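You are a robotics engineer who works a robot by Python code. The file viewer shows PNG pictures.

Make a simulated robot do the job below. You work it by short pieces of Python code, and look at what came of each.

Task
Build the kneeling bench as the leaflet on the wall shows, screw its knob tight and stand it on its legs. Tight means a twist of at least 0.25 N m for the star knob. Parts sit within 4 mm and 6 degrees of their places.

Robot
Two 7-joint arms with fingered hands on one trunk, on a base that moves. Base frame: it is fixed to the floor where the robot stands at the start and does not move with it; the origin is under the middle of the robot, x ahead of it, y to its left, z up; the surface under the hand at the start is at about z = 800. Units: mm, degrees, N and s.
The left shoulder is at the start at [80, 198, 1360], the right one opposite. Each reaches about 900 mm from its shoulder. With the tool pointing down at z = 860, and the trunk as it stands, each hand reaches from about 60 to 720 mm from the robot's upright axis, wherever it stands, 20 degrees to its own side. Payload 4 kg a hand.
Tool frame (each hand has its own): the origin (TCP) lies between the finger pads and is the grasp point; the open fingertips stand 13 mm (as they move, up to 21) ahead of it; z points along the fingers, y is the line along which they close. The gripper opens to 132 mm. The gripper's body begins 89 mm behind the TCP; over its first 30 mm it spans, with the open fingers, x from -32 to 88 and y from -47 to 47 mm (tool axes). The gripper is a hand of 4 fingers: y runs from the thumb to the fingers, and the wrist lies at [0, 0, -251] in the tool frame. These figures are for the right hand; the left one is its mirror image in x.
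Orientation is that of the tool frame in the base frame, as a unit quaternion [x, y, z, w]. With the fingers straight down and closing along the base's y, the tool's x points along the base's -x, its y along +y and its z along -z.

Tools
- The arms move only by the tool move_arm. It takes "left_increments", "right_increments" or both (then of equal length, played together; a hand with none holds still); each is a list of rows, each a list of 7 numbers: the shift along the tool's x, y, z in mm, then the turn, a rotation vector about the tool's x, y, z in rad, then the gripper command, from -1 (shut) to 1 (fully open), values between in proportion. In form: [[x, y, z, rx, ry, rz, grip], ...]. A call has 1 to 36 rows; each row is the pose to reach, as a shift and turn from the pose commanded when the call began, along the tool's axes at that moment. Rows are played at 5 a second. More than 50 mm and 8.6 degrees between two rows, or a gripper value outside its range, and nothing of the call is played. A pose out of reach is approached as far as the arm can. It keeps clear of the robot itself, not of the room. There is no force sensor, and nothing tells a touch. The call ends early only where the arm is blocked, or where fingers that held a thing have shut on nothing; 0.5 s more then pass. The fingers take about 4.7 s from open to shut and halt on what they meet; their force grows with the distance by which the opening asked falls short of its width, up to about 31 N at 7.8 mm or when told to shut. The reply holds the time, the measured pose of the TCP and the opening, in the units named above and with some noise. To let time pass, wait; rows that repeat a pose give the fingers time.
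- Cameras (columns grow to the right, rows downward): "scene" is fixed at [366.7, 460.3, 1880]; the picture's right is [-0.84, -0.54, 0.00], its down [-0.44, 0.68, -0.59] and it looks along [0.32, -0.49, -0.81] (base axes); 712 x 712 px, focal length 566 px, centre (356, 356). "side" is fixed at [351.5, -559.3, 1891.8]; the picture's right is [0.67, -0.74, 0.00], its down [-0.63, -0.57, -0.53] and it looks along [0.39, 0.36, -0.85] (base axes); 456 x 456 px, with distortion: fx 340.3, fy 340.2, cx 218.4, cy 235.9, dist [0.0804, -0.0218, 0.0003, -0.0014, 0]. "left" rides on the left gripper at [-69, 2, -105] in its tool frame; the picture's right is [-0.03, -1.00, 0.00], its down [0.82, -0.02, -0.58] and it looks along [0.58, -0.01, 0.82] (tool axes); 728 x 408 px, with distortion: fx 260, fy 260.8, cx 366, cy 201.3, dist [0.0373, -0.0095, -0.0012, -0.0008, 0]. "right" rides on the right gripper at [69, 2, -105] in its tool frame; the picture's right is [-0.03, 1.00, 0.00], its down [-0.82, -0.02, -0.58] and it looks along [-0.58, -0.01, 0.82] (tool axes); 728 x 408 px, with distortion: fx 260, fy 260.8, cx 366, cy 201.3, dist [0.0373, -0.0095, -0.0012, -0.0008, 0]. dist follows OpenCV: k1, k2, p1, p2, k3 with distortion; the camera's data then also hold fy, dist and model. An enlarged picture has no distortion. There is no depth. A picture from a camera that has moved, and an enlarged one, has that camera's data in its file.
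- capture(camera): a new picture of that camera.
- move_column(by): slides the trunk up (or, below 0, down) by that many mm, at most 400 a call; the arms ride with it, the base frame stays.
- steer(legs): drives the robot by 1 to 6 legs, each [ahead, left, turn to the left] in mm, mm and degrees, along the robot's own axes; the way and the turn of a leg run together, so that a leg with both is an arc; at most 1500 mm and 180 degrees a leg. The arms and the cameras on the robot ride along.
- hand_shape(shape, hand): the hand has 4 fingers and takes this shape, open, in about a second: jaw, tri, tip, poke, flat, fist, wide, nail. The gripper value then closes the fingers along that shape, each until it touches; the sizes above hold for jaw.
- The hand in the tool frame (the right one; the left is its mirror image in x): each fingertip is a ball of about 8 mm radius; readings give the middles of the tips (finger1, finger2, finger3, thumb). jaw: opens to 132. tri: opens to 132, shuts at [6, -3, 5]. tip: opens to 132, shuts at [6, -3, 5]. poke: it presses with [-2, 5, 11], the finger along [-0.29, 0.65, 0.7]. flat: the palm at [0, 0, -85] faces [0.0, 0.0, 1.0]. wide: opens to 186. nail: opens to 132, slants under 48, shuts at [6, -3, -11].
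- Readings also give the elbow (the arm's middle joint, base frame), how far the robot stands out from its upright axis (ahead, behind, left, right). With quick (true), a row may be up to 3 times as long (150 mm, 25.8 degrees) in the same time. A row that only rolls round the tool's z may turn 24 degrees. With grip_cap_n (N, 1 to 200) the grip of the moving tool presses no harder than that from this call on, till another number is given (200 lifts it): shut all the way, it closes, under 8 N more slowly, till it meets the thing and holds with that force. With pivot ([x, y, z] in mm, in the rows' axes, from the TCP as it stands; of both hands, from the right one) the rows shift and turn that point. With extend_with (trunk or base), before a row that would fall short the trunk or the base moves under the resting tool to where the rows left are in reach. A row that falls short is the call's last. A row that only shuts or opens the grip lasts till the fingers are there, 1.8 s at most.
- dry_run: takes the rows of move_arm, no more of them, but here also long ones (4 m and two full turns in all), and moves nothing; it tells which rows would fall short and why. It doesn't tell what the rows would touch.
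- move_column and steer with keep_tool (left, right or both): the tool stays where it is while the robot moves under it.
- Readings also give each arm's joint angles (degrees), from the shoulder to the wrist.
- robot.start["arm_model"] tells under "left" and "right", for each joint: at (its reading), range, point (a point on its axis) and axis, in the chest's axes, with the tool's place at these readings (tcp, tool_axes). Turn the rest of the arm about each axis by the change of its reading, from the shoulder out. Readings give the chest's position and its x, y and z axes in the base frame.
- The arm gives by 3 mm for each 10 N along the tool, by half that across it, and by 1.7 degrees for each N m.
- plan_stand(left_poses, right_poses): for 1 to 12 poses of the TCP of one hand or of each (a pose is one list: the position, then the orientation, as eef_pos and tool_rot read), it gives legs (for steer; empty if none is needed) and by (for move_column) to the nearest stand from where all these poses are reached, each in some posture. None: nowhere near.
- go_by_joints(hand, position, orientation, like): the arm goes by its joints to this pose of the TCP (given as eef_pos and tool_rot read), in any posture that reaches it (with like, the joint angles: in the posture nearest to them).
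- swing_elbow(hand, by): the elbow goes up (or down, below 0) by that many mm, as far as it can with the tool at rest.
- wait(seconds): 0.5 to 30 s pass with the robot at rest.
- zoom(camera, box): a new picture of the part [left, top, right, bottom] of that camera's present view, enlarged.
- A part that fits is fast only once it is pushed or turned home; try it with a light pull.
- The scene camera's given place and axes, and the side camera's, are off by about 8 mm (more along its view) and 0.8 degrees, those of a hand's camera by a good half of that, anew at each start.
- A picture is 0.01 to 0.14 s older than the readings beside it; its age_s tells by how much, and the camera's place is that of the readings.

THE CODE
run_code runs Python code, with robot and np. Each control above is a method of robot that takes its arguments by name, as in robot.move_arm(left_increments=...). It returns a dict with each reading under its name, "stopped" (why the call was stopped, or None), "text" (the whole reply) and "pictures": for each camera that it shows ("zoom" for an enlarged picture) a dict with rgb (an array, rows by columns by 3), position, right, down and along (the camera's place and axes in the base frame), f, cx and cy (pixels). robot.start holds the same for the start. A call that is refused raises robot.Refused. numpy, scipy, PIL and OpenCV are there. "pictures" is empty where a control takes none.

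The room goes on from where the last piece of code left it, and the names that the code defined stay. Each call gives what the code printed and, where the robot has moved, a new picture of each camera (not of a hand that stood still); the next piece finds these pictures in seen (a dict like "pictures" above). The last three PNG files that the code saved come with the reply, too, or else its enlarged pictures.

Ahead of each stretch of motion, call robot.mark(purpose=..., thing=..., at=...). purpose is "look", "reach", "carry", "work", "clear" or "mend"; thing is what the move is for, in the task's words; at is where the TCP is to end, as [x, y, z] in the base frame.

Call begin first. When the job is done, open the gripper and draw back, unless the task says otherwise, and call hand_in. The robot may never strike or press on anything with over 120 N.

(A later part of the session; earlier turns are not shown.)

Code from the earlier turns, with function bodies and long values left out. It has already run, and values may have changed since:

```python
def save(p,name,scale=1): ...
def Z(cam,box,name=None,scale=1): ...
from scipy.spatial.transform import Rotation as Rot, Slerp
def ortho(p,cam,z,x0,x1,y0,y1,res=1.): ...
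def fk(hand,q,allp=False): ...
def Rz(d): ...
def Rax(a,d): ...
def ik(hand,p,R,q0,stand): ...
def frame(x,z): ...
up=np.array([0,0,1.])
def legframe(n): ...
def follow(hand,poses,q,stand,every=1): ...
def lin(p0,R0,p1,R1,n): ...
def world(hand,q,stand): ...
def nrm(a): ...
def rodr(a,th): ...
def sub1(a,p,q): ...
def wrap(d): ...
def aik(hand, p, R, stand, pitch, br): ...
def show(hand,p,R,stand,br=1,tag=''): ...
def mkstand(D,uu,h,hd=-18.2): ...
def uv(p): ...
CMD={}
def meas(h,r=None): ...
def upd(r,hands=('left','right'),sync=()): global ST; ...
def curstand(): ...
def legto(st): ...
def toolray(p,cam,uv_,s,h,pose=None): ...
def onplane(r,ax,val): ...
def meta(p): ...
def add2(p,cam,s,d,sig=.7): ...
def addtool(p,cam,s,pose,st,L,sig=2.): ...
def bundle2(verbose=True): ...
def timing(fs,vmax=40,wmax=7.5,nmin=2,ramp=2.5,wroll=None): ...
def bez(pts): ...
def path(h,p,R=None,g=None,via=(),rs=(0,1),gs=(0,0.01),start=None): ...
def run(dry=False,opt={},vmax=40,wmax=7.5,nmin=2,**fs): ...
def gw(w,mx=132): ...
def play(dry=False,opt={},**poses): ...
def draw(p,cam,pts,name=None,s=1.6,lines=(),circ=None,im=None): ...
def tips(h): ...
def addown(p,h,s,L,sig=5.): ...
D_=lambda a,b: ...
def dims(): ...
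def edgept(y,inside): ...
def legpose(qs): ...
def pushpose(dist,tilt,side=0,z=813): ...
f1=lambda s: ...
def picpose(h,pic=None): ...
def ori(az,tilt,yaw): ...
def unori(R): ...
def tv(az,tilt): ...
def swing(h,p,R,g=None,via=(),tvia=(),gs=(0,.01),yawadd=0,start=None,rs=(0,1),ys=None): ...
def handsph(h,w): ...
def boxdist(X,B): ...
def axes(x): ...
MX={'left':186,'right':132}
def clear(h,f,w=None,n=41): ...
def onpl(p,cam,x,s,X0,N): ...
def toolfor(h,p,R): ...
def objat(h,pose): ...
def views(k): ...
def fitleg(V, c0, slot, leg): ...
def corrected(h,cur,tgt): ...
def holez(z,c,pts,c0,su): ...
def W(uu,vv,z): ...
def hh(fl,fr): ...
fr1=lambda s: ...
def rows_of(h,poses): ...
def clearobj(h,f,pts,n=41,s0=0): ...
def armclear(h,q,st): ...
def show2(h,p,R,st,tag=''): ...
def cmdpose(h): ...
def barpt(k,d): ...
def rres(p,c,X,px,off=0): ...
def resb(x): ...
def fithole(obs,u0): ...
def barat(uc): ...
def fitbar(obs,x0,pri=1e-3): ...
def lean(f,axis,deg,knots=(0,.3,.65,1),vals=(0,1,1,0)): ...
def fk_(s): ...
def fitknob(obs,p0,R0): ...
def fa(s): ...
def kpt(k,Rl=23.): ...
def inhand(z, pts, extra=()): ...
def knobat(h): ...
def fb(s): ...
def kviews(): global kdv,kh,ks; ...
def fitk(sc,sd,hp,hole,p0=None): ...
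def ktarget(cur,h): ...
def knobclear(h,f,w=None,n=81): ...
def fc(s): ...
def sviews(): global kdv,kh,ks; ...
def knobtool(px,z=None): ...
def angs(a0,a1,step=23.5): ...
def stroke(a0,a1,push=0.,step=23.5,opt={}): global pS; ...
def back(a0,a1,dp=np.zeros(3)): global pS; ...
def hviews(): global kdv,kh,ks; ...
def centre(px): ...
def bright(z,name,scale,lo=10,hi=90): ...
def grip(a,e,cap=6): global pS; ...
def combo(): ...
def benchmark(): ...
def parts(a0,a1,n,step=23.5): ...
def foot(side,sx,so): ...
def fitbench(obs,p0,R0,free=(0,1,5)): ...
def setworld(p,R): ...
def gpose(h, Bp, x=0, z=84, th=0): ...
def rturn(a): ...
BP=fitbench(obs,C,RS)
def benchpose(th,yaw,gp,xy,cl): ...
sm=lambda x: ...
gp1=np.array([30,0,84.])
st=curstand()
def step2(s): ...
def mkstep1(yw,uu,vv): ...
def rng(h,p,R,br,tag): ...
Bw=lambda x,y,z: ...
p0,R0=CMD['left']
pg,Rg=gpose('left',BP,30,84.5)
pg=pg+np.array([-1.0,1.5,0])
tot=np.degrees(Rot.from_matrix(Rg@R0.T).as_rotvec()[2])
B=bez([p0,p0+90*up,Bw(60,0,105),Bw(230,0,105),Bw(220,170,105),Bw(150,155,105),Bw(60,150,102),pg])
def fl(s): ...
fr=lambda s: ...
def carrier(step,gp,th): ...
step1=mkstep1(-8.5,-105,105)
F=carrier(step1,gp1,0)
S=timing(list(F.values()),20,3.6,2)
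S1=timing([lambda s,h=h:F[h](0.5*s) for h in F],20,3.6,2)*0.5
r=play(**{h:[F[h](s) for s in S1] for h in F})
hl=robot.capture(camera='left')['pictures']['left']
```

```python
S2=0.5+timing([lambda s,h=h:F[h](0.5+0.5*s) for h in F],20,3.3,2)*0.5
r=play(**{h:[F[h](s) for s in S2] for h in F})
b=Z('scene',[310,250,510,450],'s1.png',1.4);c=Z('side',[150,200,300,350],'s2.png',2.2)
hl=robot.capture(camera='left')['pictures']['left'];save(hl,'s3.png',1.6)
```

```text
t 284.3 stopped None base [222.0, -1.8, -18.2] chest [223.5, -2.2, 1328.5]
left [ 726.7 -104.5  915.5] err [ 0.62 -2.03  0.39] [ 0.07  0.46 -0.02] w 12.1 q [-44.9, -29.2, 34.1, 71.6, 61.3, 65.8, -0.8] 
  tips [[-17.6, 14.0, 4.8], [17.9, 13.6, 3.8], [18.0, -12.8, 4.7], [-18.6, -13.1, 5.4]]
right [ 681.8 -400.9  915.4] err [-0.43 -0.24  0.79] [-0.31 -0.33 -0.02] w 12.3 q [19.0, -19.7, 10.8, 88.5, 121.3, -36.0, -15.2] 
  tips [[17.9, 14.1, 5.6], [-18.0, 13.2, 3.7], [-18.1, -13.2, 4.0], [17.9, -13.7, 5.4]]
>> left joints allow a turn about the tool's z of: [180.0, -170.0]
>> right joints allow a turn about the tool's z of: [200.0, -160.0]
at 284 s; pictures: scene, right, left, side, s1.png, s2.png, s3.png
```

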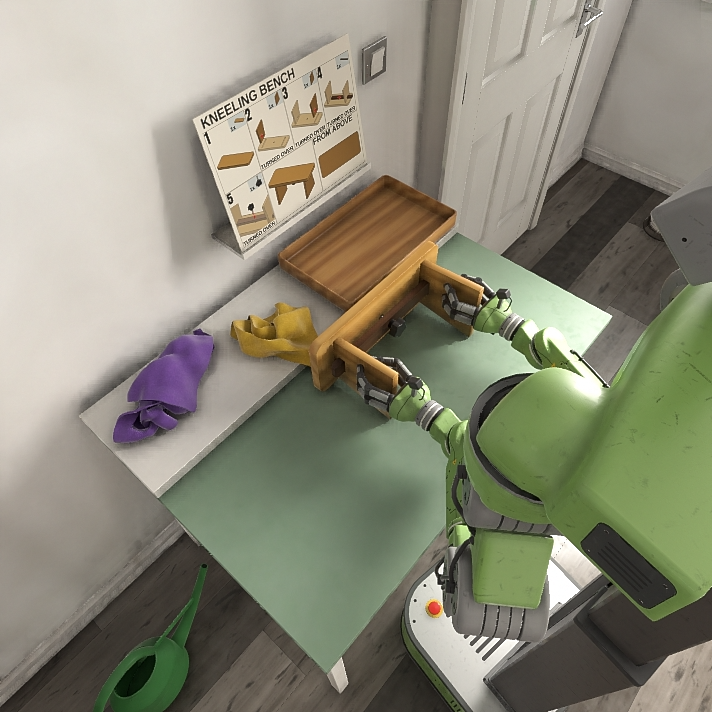

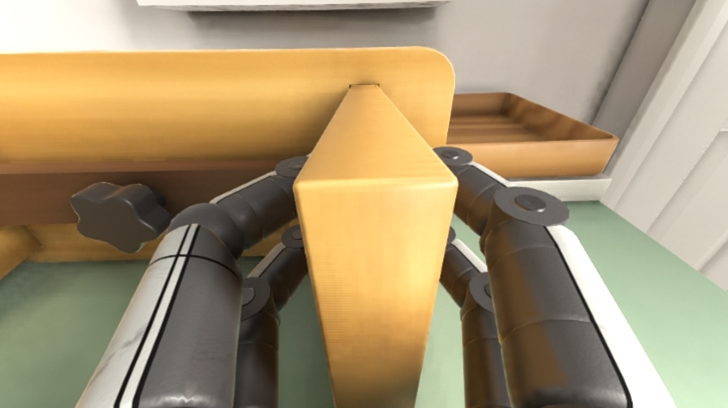

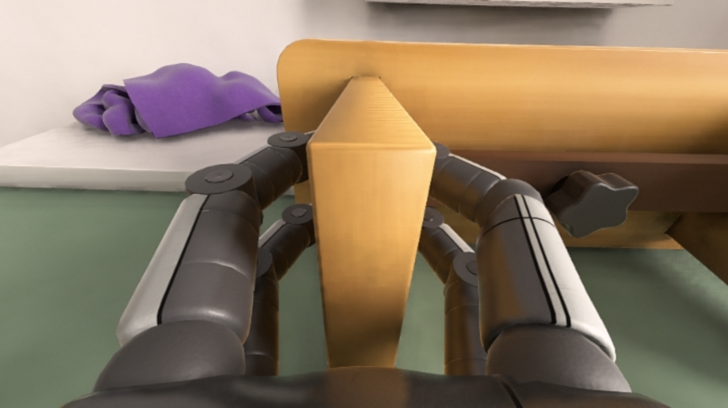

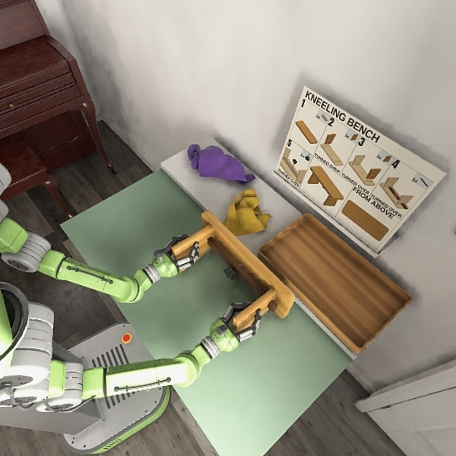

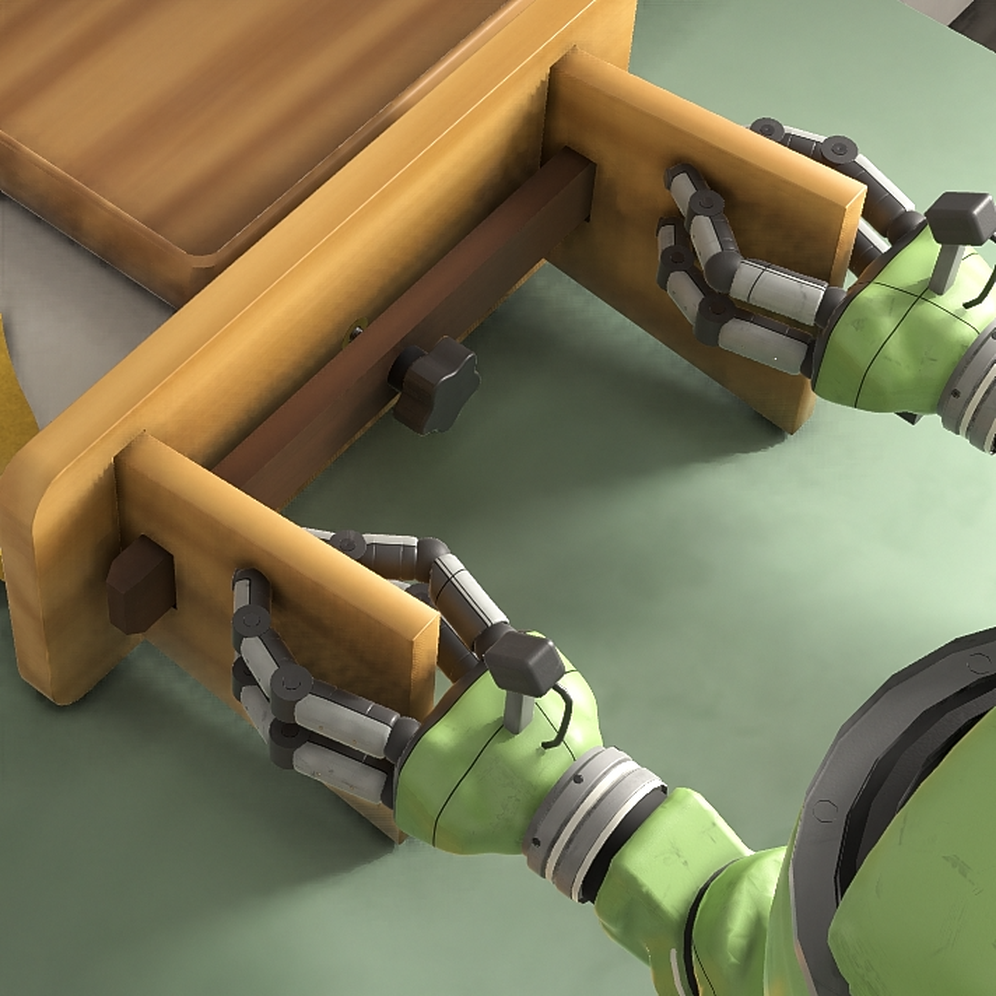

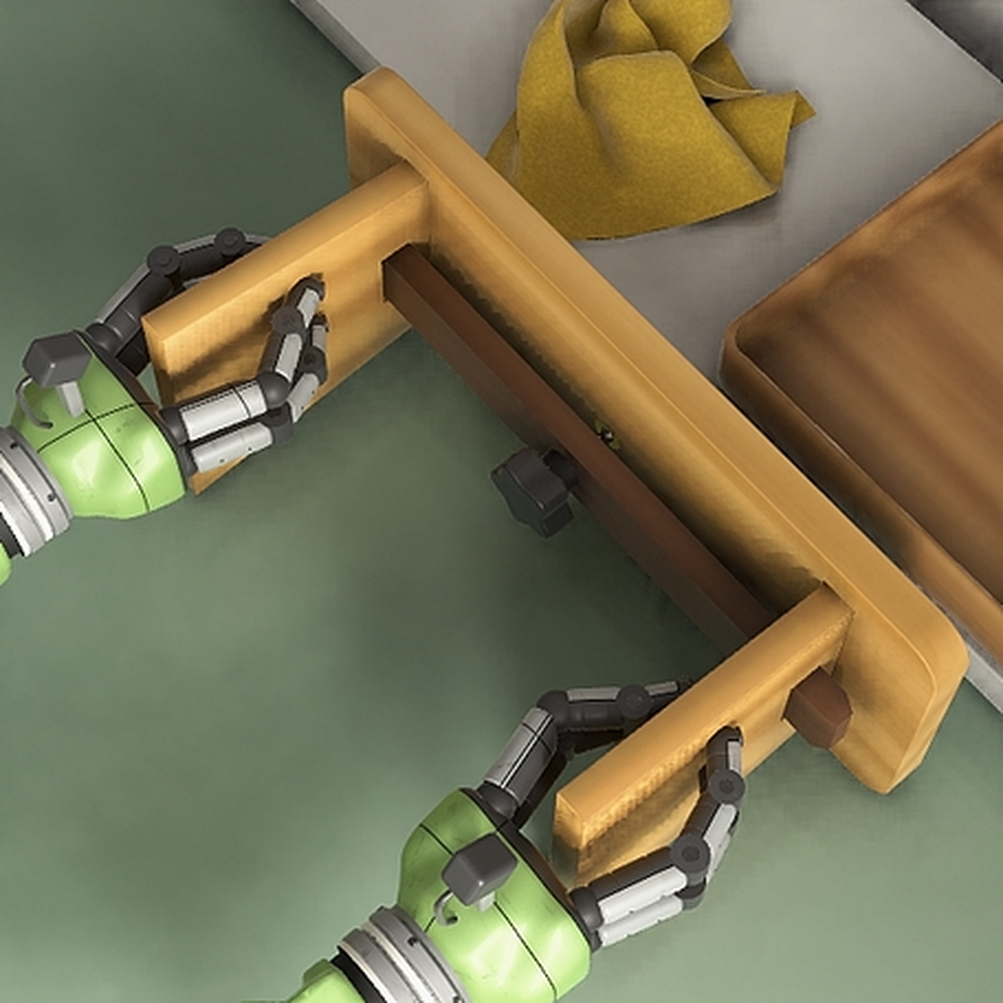

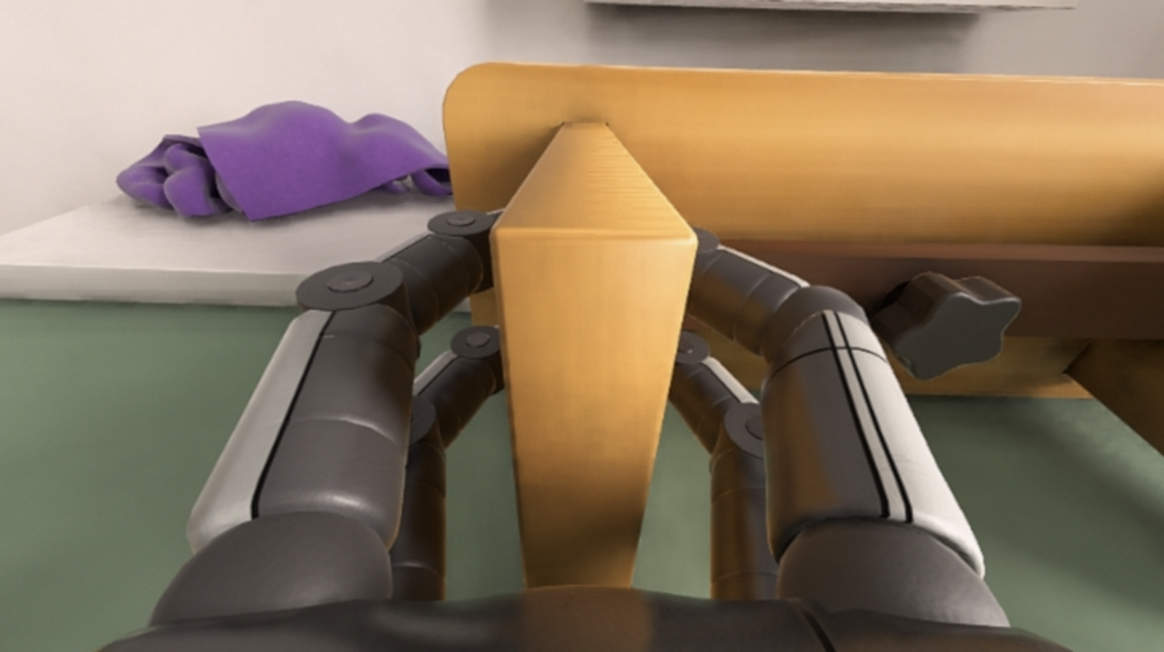

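```python
obs=[(b,'scene',foot(1,1,1),(412,640)),(b,'scene',foot(1,1,-1),(440,613)),(b,'scene',foot(1,-1,1),(398,845)),(b,'scene',foot(-1,1,-1),(845,211)),(b,'scene',foot(-1,1,1),(868,187)),(b,'scene',foot(-1,-1,-1),(795,434)),
(c,'side',foot(1,1,1),(141,317)),(c,'side',foot(1,1,-1),(161,338)),(c,'side',foot(1,-1,-1),(196,494)),(c,'side',foot(-1,1,-1),(555,795)),(c,'side',foot(-1,1,1),(580,821)),
(b,'scene',np.array([65.5,159,0]),(114,457)),(b,'scene',np.array([65.5,-141,0]),(550,68)),(c,'side',np.array([65.5,141,0]),(428,180)),(c,'side',np.array([65.5,-141,0]),(824,582))]
E1=step1(1);BF=fitbench(obs,*E1,free=range(6))
print([(BF[0]+BF[1]@x)[2].round(1) for x in (foot(1,-1,0),foot(-1,-1,0),np.array([-86,180,0]),np.array([-86,-180,0]))])
BP=E1;setworld(*BP)
gp2=np.array([8,0,62.])
def regrip(h):
    B=bez([[30,84],[45,125],[55,110],[gp2[0],gp2[2]]]);off=CMD[h][0]-gpose(h,BP,30,84)[0]
    def f(s):
        x,z=B(s);p,R=gpose(h,BP,x,z,90*s);return p+off,R,gw(42,MX[h])
    return f
G={h:regrip(h) for h in('left','right')}
for h in G: clear(h,G[h],n=91)
print('corner depth',[round(float((G['left'](s)[1].T@(BP[0]+BP[1]@foot(1,1,0)-G['left'](s)[0]))[2])) for s in np.linspace(0,1,11)])
S=timing(list(G.values()),30,7,2);play(dry=True,**{h:[G[h](s) for s in S] for h in G})
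st=curstand();rng('left',*G['left'](1)[:2],1,'L');rng('right',*G['right'](1)[:2],-1,'R')
zz=Z('side',[218,255,250,287],'s2.png',2.2)
```

```text
bench [ 787.38 -264.55  886.72] [-92. 187.] d [-1.43  0.11 -0.25  0.22  1.79  0.1 ] res [0.84 0.41 0.68 0.78 0.22 1.34 0.56 1.27 0.19 1.02 1.29 0.41 1.18 0.41 0.37]
[np.float64(805.7), np.float64(805.9), np.float64(800.6), np.float64(800.9)]
{'table': (47.6, 0.0, [0.0, 0.0, -251.0]), 'seat': (22.5, 1.0, [-75.0, 0.0, -122.0]), 'legL': (10.9, 1.0, [-18.0, -29.0, 5.0]), 'bar': (6.4, 1.0, [-18.0, -37.0, -18.0])}
{'table': (47.1, 0.0, [0.0, 0.0, -251.0]), 'seat': (22.0, 1.0, [75.0, 0.0, -122.0]), 'legR': (10.5, 0.0, [-13.0, 0.0, -108.0]), 'bar': (5.5, 1.0, [18.0, -37.0, -18.0])}
corner depth [-75, -71, -67, -65, -64, -64, -66, -68, -71, -73, -73]
rows [16, 16] ['every row is in reach']
L [(-26, [-17, 21, 8, 87, 115, 153, -128]), (-12, [-17, -2, 65, 39, 135, 125, -108]), (0, [-17, -4, 88, 5, 145, 107, -98])]
R [(-22, [4, 26, 11, 76, 57, -143, 133]), (-10, [4, 8, 58, 34, 42, -122, 118]), (0, [4, 8, 76, 6, 35, -107, 110])]
at 284 s; pictures: scene, side, s2.png
```

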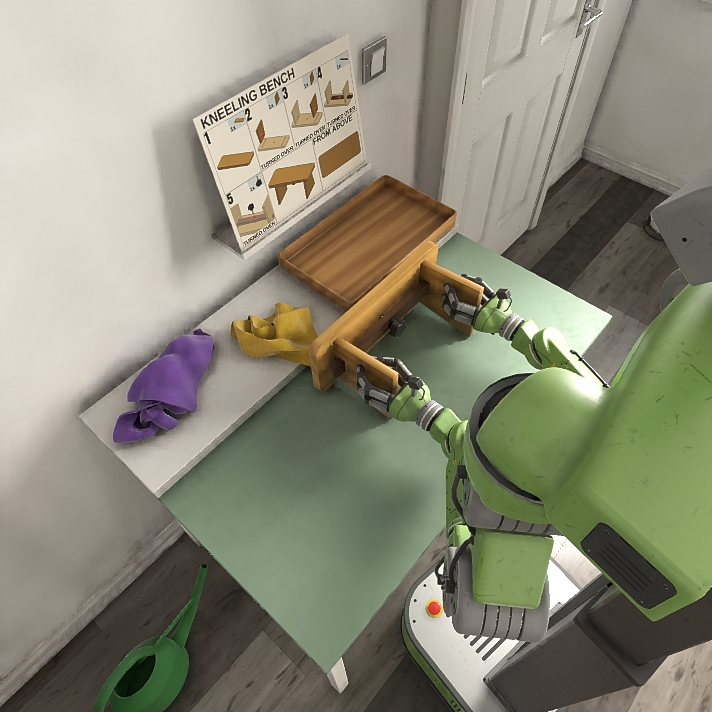

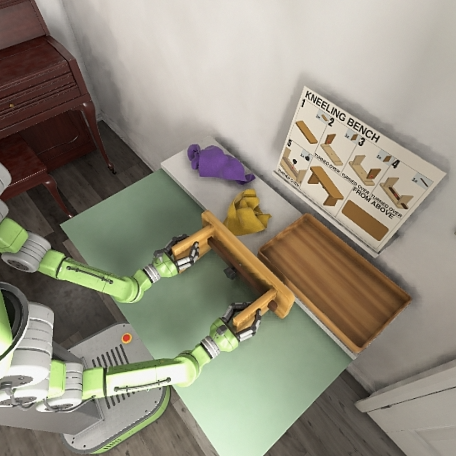

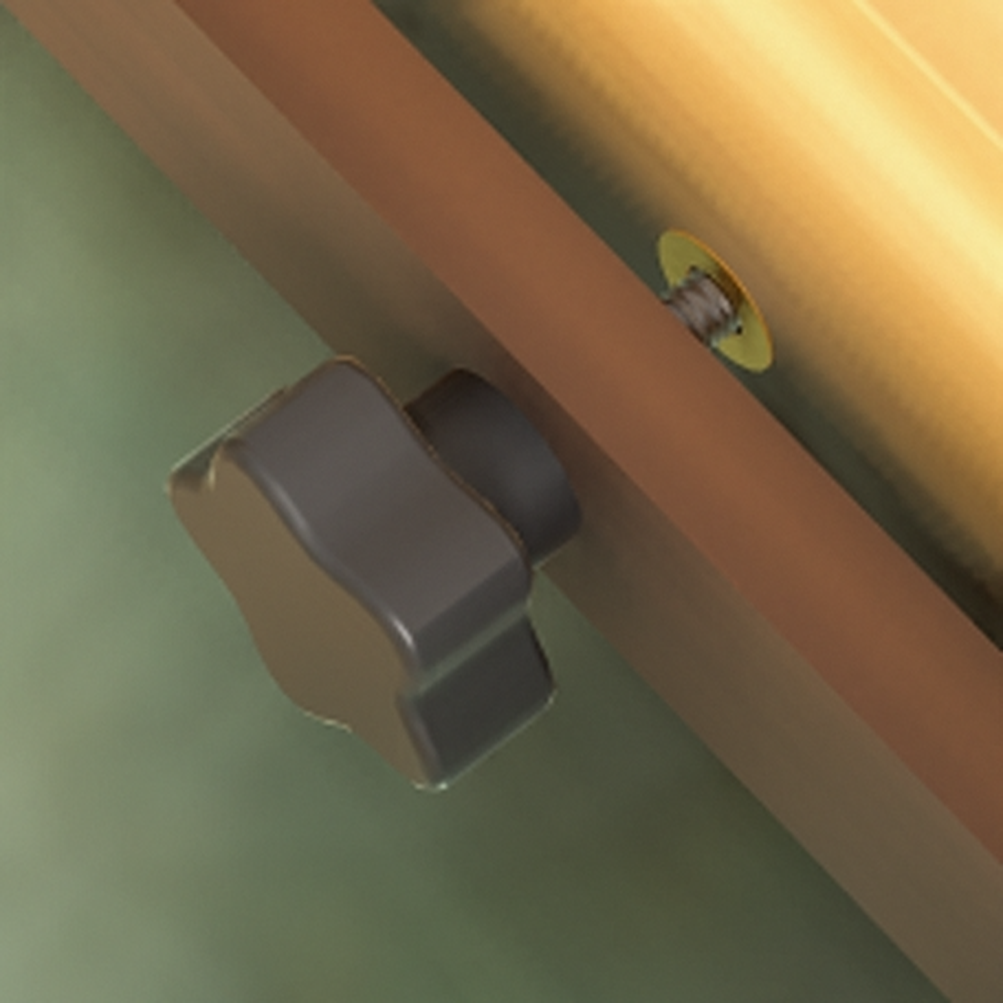

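```python
piv=BP[0]+BP[1]@[-86,0,0];ya=BP[1][:,1]
r=play(**{h:[(piv+Rax(ya,-a)@(CMD[h][0]-piv),Rax(ya,-a)@CMD[h][1],-1.) for a in (0.9,1.6)] for h in('left','right')})
gp2=np.array([8,0,65.])
def regrip(h):
    B=bez([[30,84],[45,125],[55,110],[gp2[0],gp2[2]]]);n0=gpose(h,BP,30,84);off=CMD[h][0]-n0[0]
    off1=np.array([-1.2,2.0,0]) if h=='left' else np.array([-1.2,0.3,-0.5])
    def f(s):
        x,z=B(s);p,R=gpose(h,BP,x,z,-1.6+91.6*s);return p+off+(off1-off)*s,R,gw(42,MX[h])
    return f
G={h:regrip(h) for h in('left','right')}
S=timing(list(G.values()),30,6.5,2)
robot.mark(purpose='reach',thing='legs of the kneeling bench',at=[float(x) for x in G['right'](1)[0]])
r=play(**{h:[(*CMD[h],gw(42,MX[h]))]+[G[h](s) for s in S] for h in G})
b=Z('scene',[310,230,510,430],'s1.png',1.4);c=Z('side',[150,190,300,340],'s2.png',2.2)
```

```text
t 285.2 stopped None base [222.1, -1.8, -18.2] chest [223.6, -2.0, 1328.5]
left [ 724.1 -105.2  914.7] err [ 1.14 -3.2   2.1 ] [-0.05  0.44 -0.26] w 12.1 q [-45.0, -28.2, 32.7, 70.7, 58.3, 66.8, 1.6] 
  tips [[-17.6, 14.0, 4.8], [17.9, 13.6, 3.8], [18.0, -12.8, 4.7], [-18.6, -13.1, 5.4]]
right [ 680.9 -400.   913.4] err [1.78 0.2  1.28] [-0.09 -0.29 -0.59] w 12.2 q [18.8, -18.7, 8.9, 87.8, 127.3, -37.0, -20.5] 
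  tips [[17.9, 14.1, 5.6], [-18.0, 13.2, 3.7], [-18.1, -13.2, 4.0], [17.9, -13.7, 5.4]]
>> left joints allow a turn about the tool's z of: [180.0, -170.0]
>> right joints allow a turn about the tool's z of: [200.0, -150.0]
t 291.0 stopped None base [222.1, -1.8, -18.2] chest [225.5, -2.6, 1327.4]
left [ 746.1 -108.   892.7] err [ 0.83 -3.13 -0.45] [0.02 0.22 0.12] w 42.1 q [-17.0, -4.3, 69.8, 35.2, 136.6, 123.2, -106.0] 
  tips [[-18.6, 28.7, 4.8], [17.9, 28.6, 4.9], [18.2, -29.0, 6.0], [-17.9, -29.1, 5.0]]
right [ 701.9 -403.8  894.5] err [ 0.91 -0.92  1.85] [ 0.01  0.1  -0.22] w 40.6 q [4.1, 6.3, 60.6, 33.5, 42.5, -122.2, 118.6] 
  tips [[17.6, 29.2, 5.5], [-17.2, 28.9, 4.1], [-17.4, -29.7, 5.2], [17.4, -28.3, 6.3]]
>> left joints allow a turn about the tool's z of: [70.0, -300.0]
>> right joints allow a turn about the tool's z of: [60.0, -300.0]
at 291 s; pictures: scene, right, left, side, s1.png, s2.png
```

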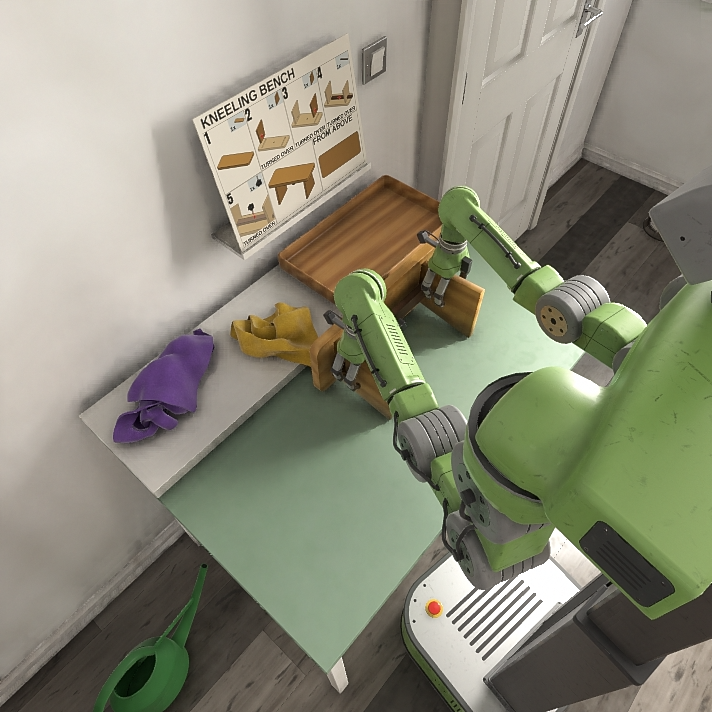

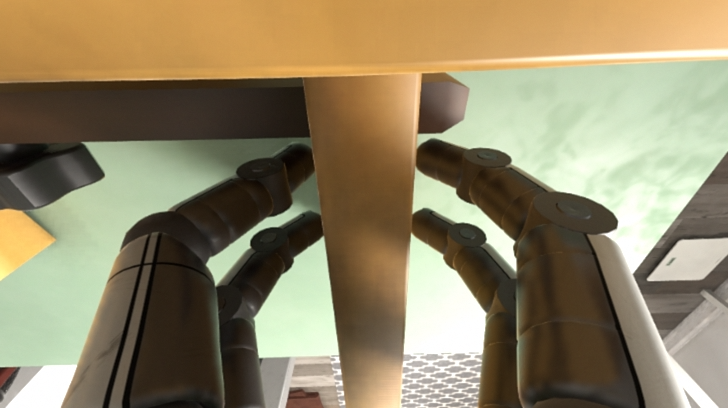

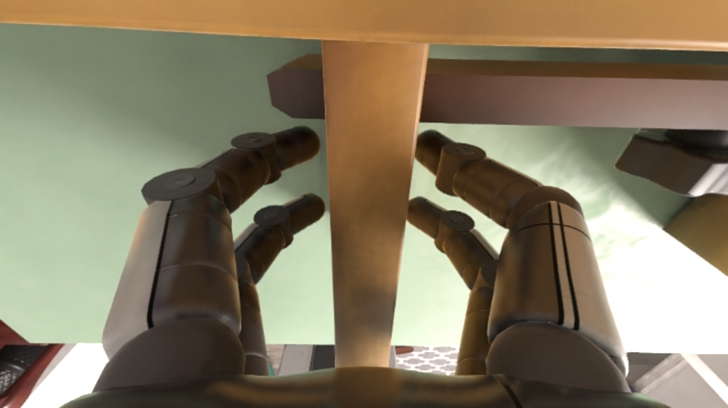

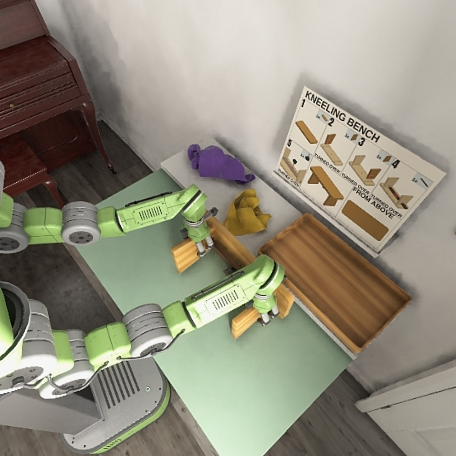

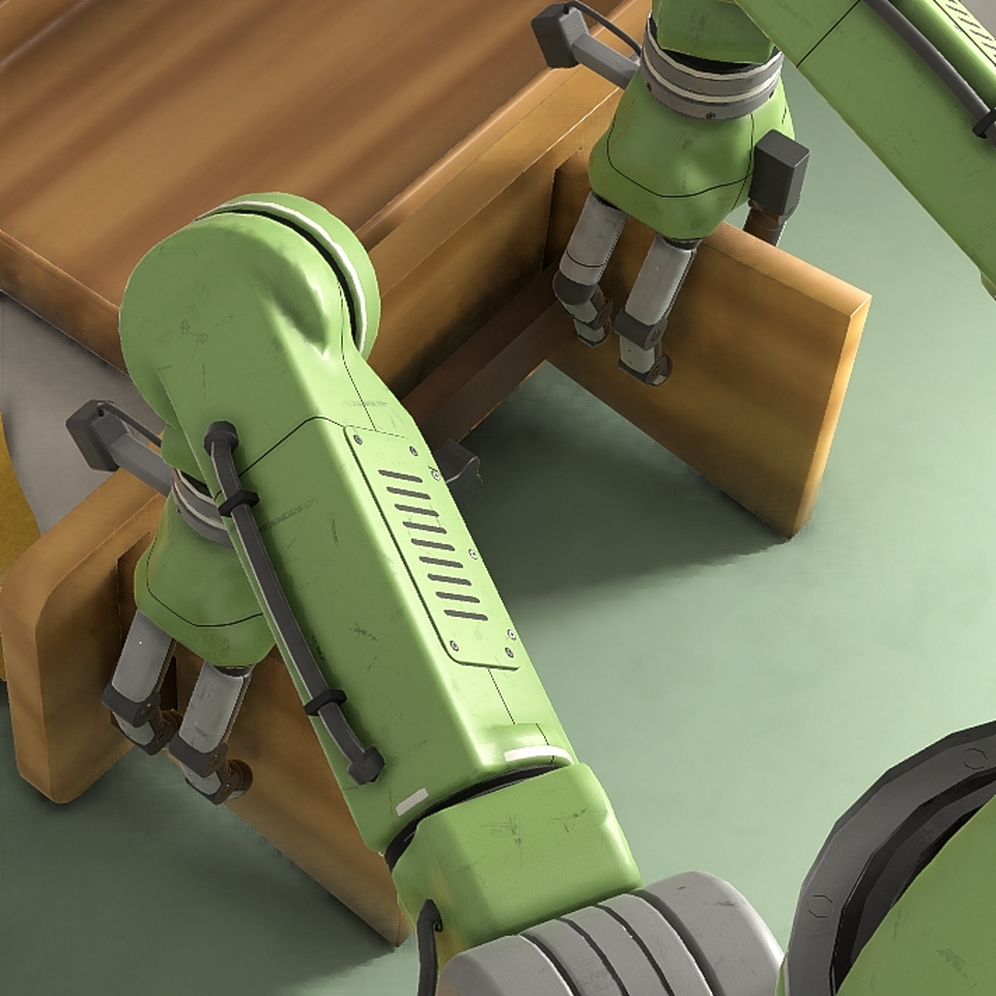

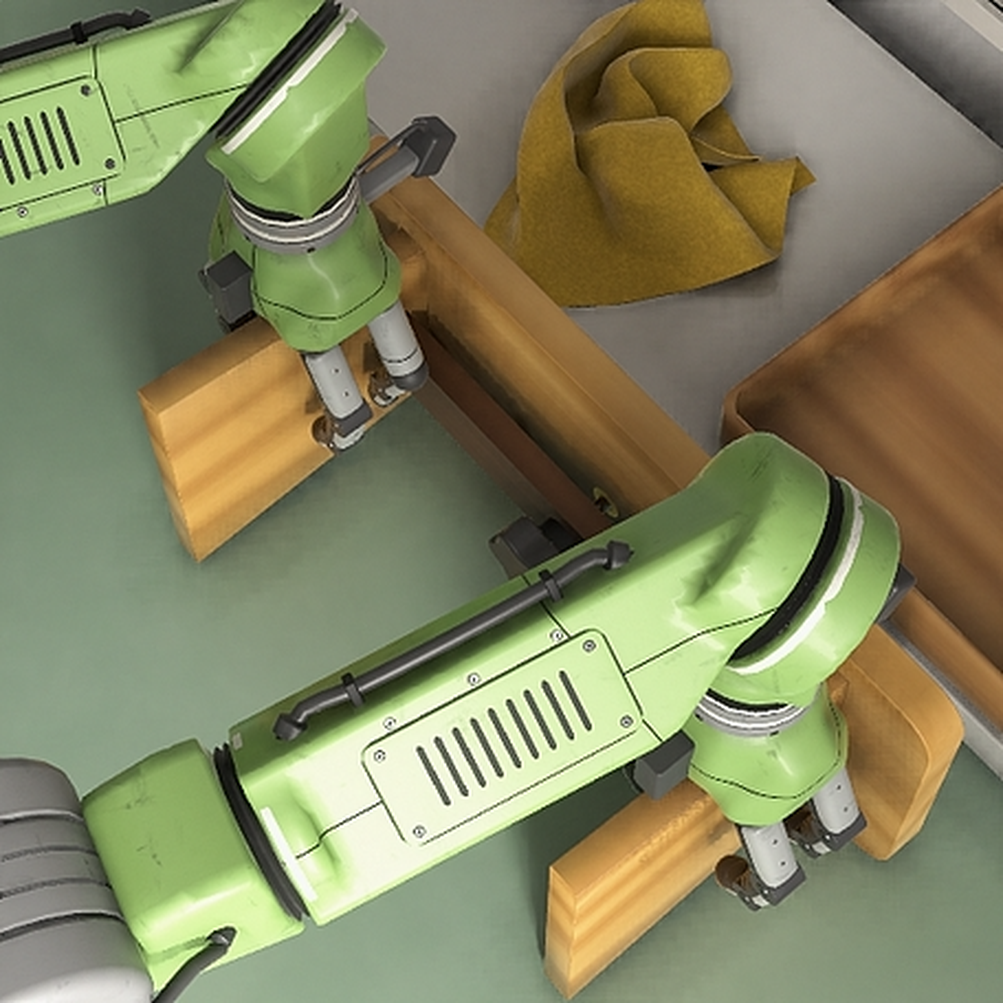

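```python
h0=BP[0]+BP[1]@gp2;h1=W(-105,105,0)
def step2(s):
    th=91.6+88.4*np.clip((s-0.03)/0.9,0,1)
    return benchpose(th,-8.5,gp2,h0+(h1-h0)*sm(s/0.6),np.interp(s,[0,.05,.9,1],[0,9,8,2.5]))
F=carrier(step2,gp2,90)
S1=timing([lambda s,h=h:F[h](0.5*s) for h in F],20,3.6,2)*0.5;S2=0.5+timing([lambda s,h=h:F[h](0.5+0.5*s) for h in F],20,3.3,2)*0.5
assert play(dry=True,**{h:[F[h](s) for s in np.r_[S1,S2]] for h in F})
r=play(**{h:[(*CMD[h],-1.)] for h in F})
assert all(9<r[h+'_gripper_width']<19 for h in F)
robot.mark(purpose='carry',thing='kneeling bench',at=[float(x) for x in F['right'](1)[0]])
r=play(**{h:[F[h](s) for s in S1] for h in F})
```

```text
rows [32, 32] ['every row is in reach']
t 293.7 stopped None base [222.1, -1.8, -18.2] chest [227.6, -4.0, 1327.5]
left [ 746.2 -108.1  892.2] err [ 0.93 -3.23 -0.95] [0.14 0.33 0.01] w 14.2 q [-17.1, -4.4, 69.9, 35.2, 136.5, 123.3, -106.1] 
  tips [[-18.3, 13.3, 5.7], [17.9, 12.5, 4.4], [18.3, -14.2, 4.7], [-18.1, -14.0, 3.6]]
right [ 702.9 -404.1  894.7] err [ 1.91 -1.22  2.05] [ 0.02  0.22 -0.1 ] w 14.6 q [4.2, 6.3, 60.6, 33.5, 42.5, -122.3, 118.5] 
  tips [[17.2, 13.7, 5.1], [-17.8, 13.9, 4.2], [-18.1, -13.3, 3.8], [18.3, -13.0, 3.5]]
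>> left joints allow a turn about the tool's z of: [70.0, -300.0]
>> right joints allow a turn about the tool's z of: [60.0, -300.0]
t 297.3 stopped None base [222.0, -1.8, -18.2] chest [225.4, -3.3, 1324.1]
left [ 728.6 -104.6  938.4] err [ 1.28 -2.42 -1.57] [0.09 0.95 0.23] w 14.2 q [-34.1, -41.9, 69.7, 77.4, 123.3, 83.8, -68.9] 
  tips [[-18.3, 13.3, 5.7], [17.9, 12.5, 4.4], [18.3, -13.4, 3.9], [-18.1, -14.0, 3.6]]
right [ 684.3 -402.1  942.5] err [ 1.27 -1.91  3.03] [0.34 0.83 0.22] w 14.7 q [13.2, -36.3, 62.4, 82.0, 39.9, -76.2, 87.3] 
  tips [[17.2, 13.7, 5.1], [-17.8, 13.9, 4.2], [-18.1, -13.3, 3.8], [18.3, -13.0, 3.5]]
>> left joints allow a turn about the tool's z of: [110.0, -250.0]
>> right joints allow a turn about the tool's z of: [80.0, -260.0]
at 297 s; pictures: scene, right, left, side
```

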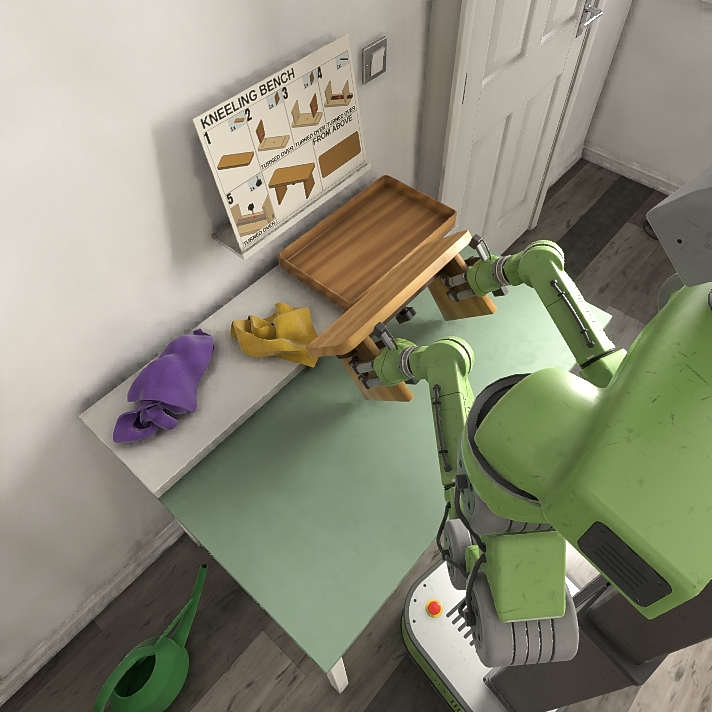

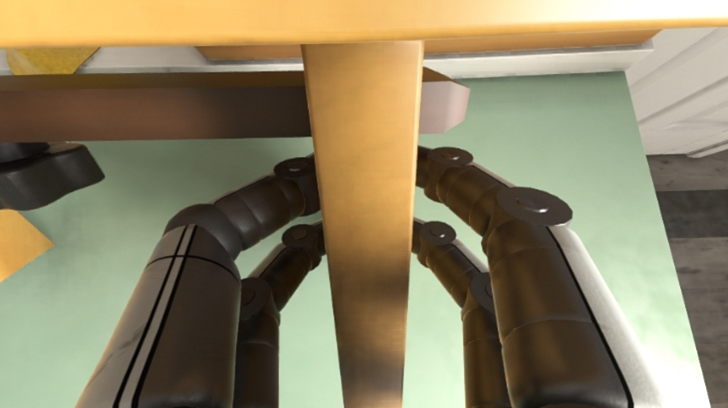

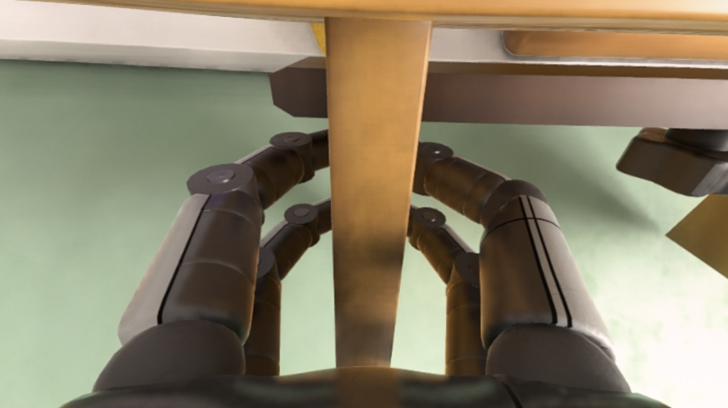

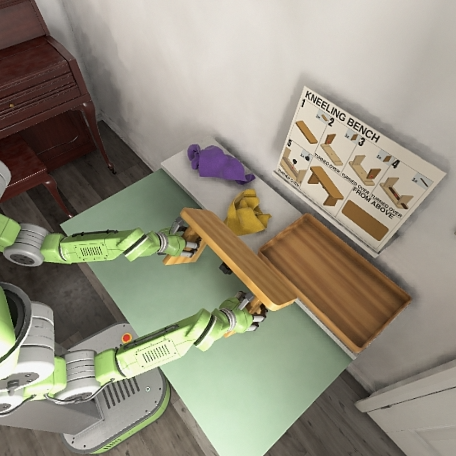

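```python
r=play(**{h:[F[h](s) for s in S2] for h in F})
b=Z('scene',[310,240,520,450],'s1.png',1.4);c=Z('side',[150,200,300,350],'s2.png',2.2)
```

```text
t 300.8 stopped None base [222.0, -1.8, -18.2] chest [224.9, -3.1, 1324.1]
left [ 727.4 -104.   898.3] err [ 1.52 -2.03 -0.2 ] [0.1  0.32 0.31] w 14.2 q [-44.9, -28.3, 33.4, 70.4, 62.3, 65.8, -0.5] 
  tips [[-18.3, 13.3, 5.7], [17.9, 12.5, 4.4], [18.3, -13.4, 3.9], [-18.1, -14.0, 3.6]]
right [ 680.9 -399.8  901.1] err [-0.7   0.18  3.1 ] [ 0.02  0.32 -0.26] w 14.6 q [19.2, -20.2, 11.6, 87.6, 118.1, -35.4, -12.9] 
  tips [[17.2, 13.7, 5.1], [-17.8, 13.9, 4.2], [-18.1, -13.3, 3.8], [18.3, -13.0, 3.5]]
>> left joints allow a turn about the tool's z of: [180.0, -170.0]
>> right joints allow a turn about the tool's z of: [200.0, -160.0]
at 301 s; pictures: scene, right, left, side, s1.png, s2.png
```

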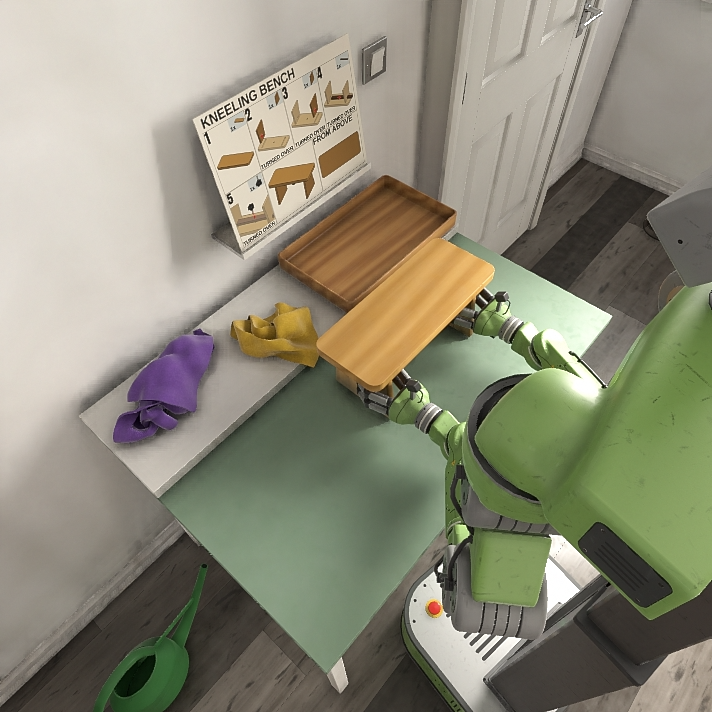

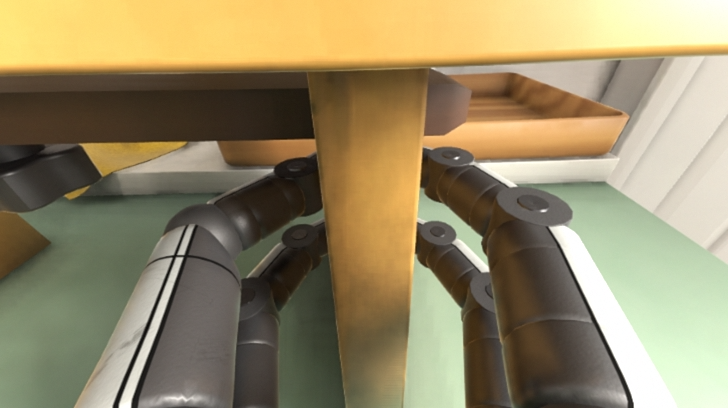

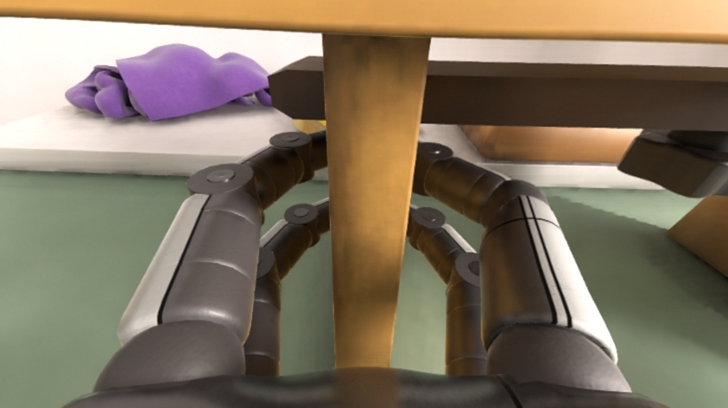

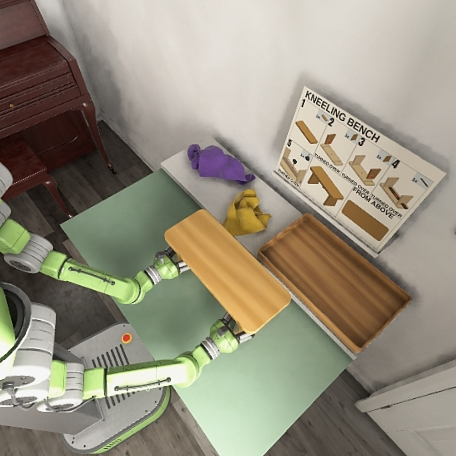

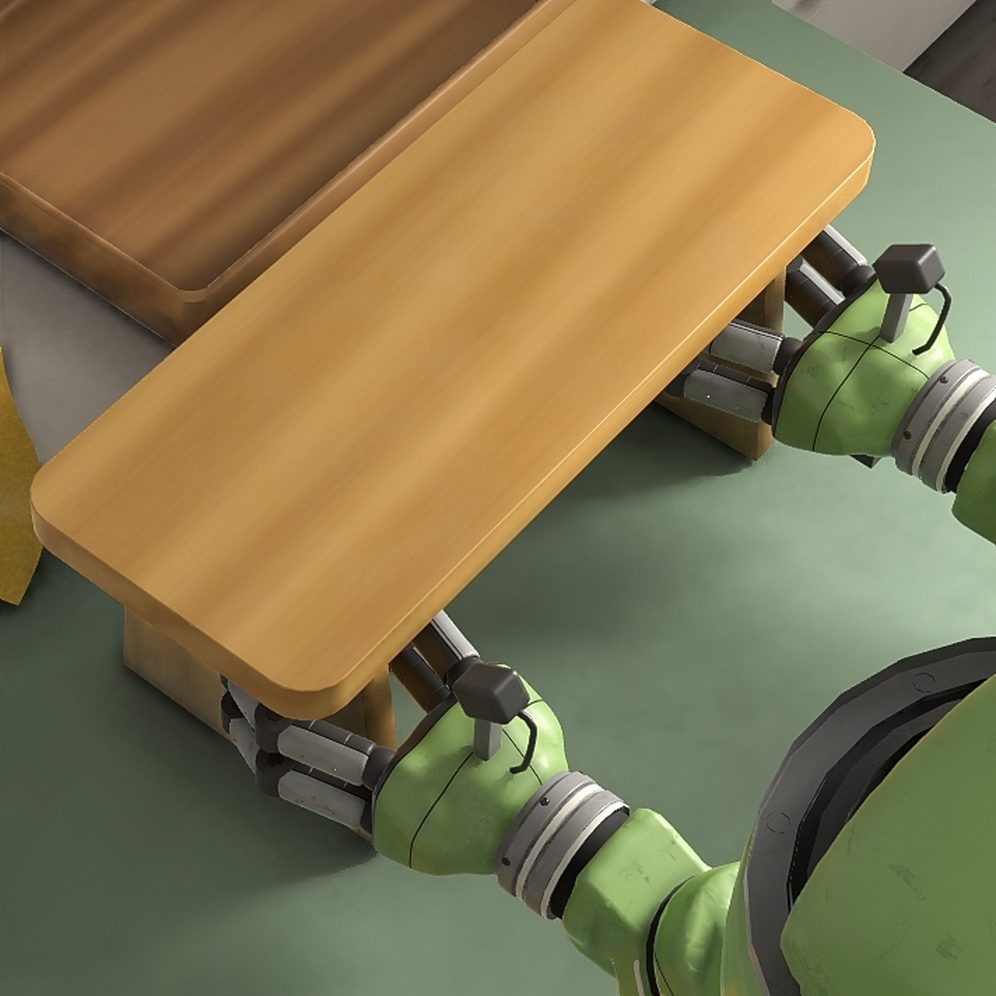

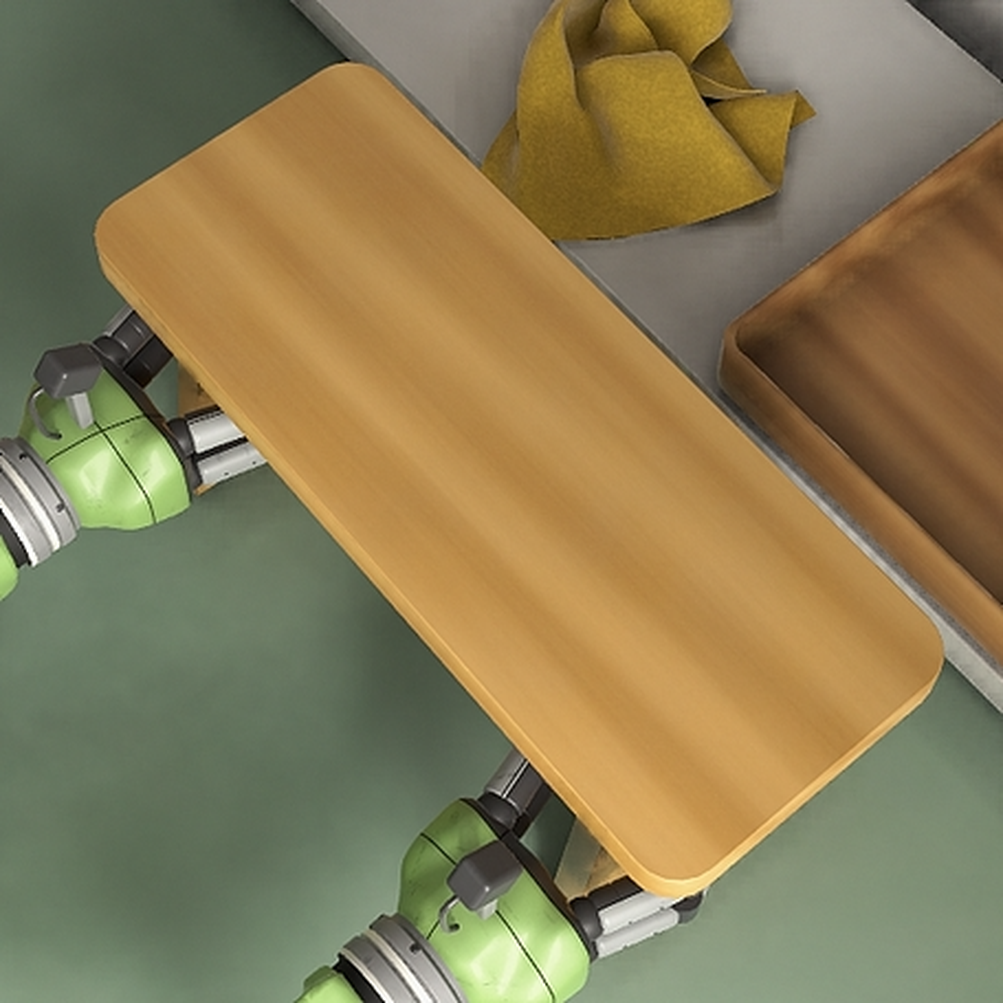

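```python
r=play(**{h:[(CMD[h][0]-dz*up,CMD[h][1],-1.) for dz in (1.7,3.0)] for h in F})
BP=benchpose(180,-8.5,gp2,h1,0);setworld(*BP)
def retreat(h):
    off=CMD[h][0]-gpose(h,BP,8,65,90)[0]
    def f(s):
        p,R=gpose(h,BP,8+140*s,65,90+30*np.clip((s-0.35)/0.65,0,1));return p+off,R,gw(np.interp(s,[0,1],[50,80]),MX[h])
    return f
G={h:retreat(h) for h in F}
for h in G: clear(h,G[h],n=81);print(G[h](1)[1][:,2])
S=timing(list(G.values()),22,5,2)
rows={h:[(*CMD[h],gw(50,MX[h]))]+[G[h](s) for s in S] for h in G}
st=curstand()
for s in (.35,.7,1): rng('left',*G['left'](s)[:2],1,'L');rng('right',*G['right'](s)[:2],-1,'R')
play(dry=True,**rows)
```

```text
t 301.8 stopped None base [222.0, -1.8, -18.2] chest [224.4, -2.0, 1324.0]
left [ 726.1 -104.   897. ] err [ 0.22 -2.03  1.5 ] [0.09 0.07 0.47] w 14.3 q [-45.0, -27.8, 32.9, 69.9, 61.6, 66.2, 0.1] 
  tips [[-18.3, 13.3, 5.7], [17.9, 12.5, 4.4], [18.3, -13.4, 3.9], [-18.1, -14.0, 3.6]]
right [ 683.  -401.4  899.3] err [ 1.4  -1.42  4.3 ] [-0.01 -0.08  0.07] w 14.9 q [19.4, -19.5, 11.1, 86.9, 119.4, -36.3, -13.7] 
  tips [[17.2, 13.7, 5.1], [-17.8, 13.9, 4.2], [-18.1, -13.3, 3.8], [18.3, -13.0, 3.5]]
>> left joints allow a turn about the tool's z of: [180.0, -170.0]
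>> right joints allow a turn about the tool's z of: [200.0, -160.0]
{'table': (35.0, 0.35, [0.0, 0.0, -251.0]), 'seat': (23.5, 0.0, [-75.0, 0.0, -122.0]), 'legL': (14.0, 0.0, [-13.0, 0.0, -108.0]), 'bar': (8.9, 0.0, [-18.0, -40.0, -18.0])}
[ 0.86 -0.13 -0.5 ]
{'table': (34.5, 0.35, [0.0, 0.0, -251.0]), 'seat': (23.2, 0.0, [75.0, 0.0, -122.0]), 'legR': (13.7, 0.0, [-13.0, 0.0, -108.0]), 'bar': (9.2, 0.0, [18.0, -40.0, -18.0])}
[ 0.86 -0.13 -0.5 ]
L [(12, [-55, -20, 6, 92, 63, 77, -8]), (26, [-55, -46, 66, 44, 56, 79, 6]), (40, [-55, -48, 93, 5, 49, 84, 19])]
R [(14, [26, -28, 14, 90, 120, -44, -12]), (28, [26, -52, 69, 45, 137, -51, -29]), (40, [26, -56, 93, 12, 148, -60, -39])]
L [(0, [-64, -25, 7, 108, 81, 89, -31]), (12, [-64, -54, 62, 70, 79, 85, -17]), (22, [-64, -65, 88, 45, 76, 82, -6])]
R [(2, [33, -27, -3, 118, 82, -52, 28]), (10, [33, -54, 46, 87, 90, -49, 16]), (16, [33, -64, 66, 72, 96, -48, 6])]
L [(-10, [-69, -27, 8, 119, 90, 103, -46]), (-2, [-69, -50, 48, 93, 91, 97, -37]), (6, [-69, -64, 72, 75, 92, 92, -28])]
R [(-6, [38, -37, 10, 123, 67, -68, 49]), (0, [38, -55, 41, 104, 69, -63, 42]), (4, [38, -64, 55, 95, 71, -60, 37])]
rows [12, 12] ["right hand would fall short: row 7, 8, 9, 10, 11, 12 (row 7: the arm would meet the robot's body; short by 12.0 mm and 4.0 degrees; the last pose is in reach with the trunk moved by -300.0 mm; with extend_with the robot looks for a place from which the rows are in reach)"]
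at 302 s; pictures: scene, right, left, side
```

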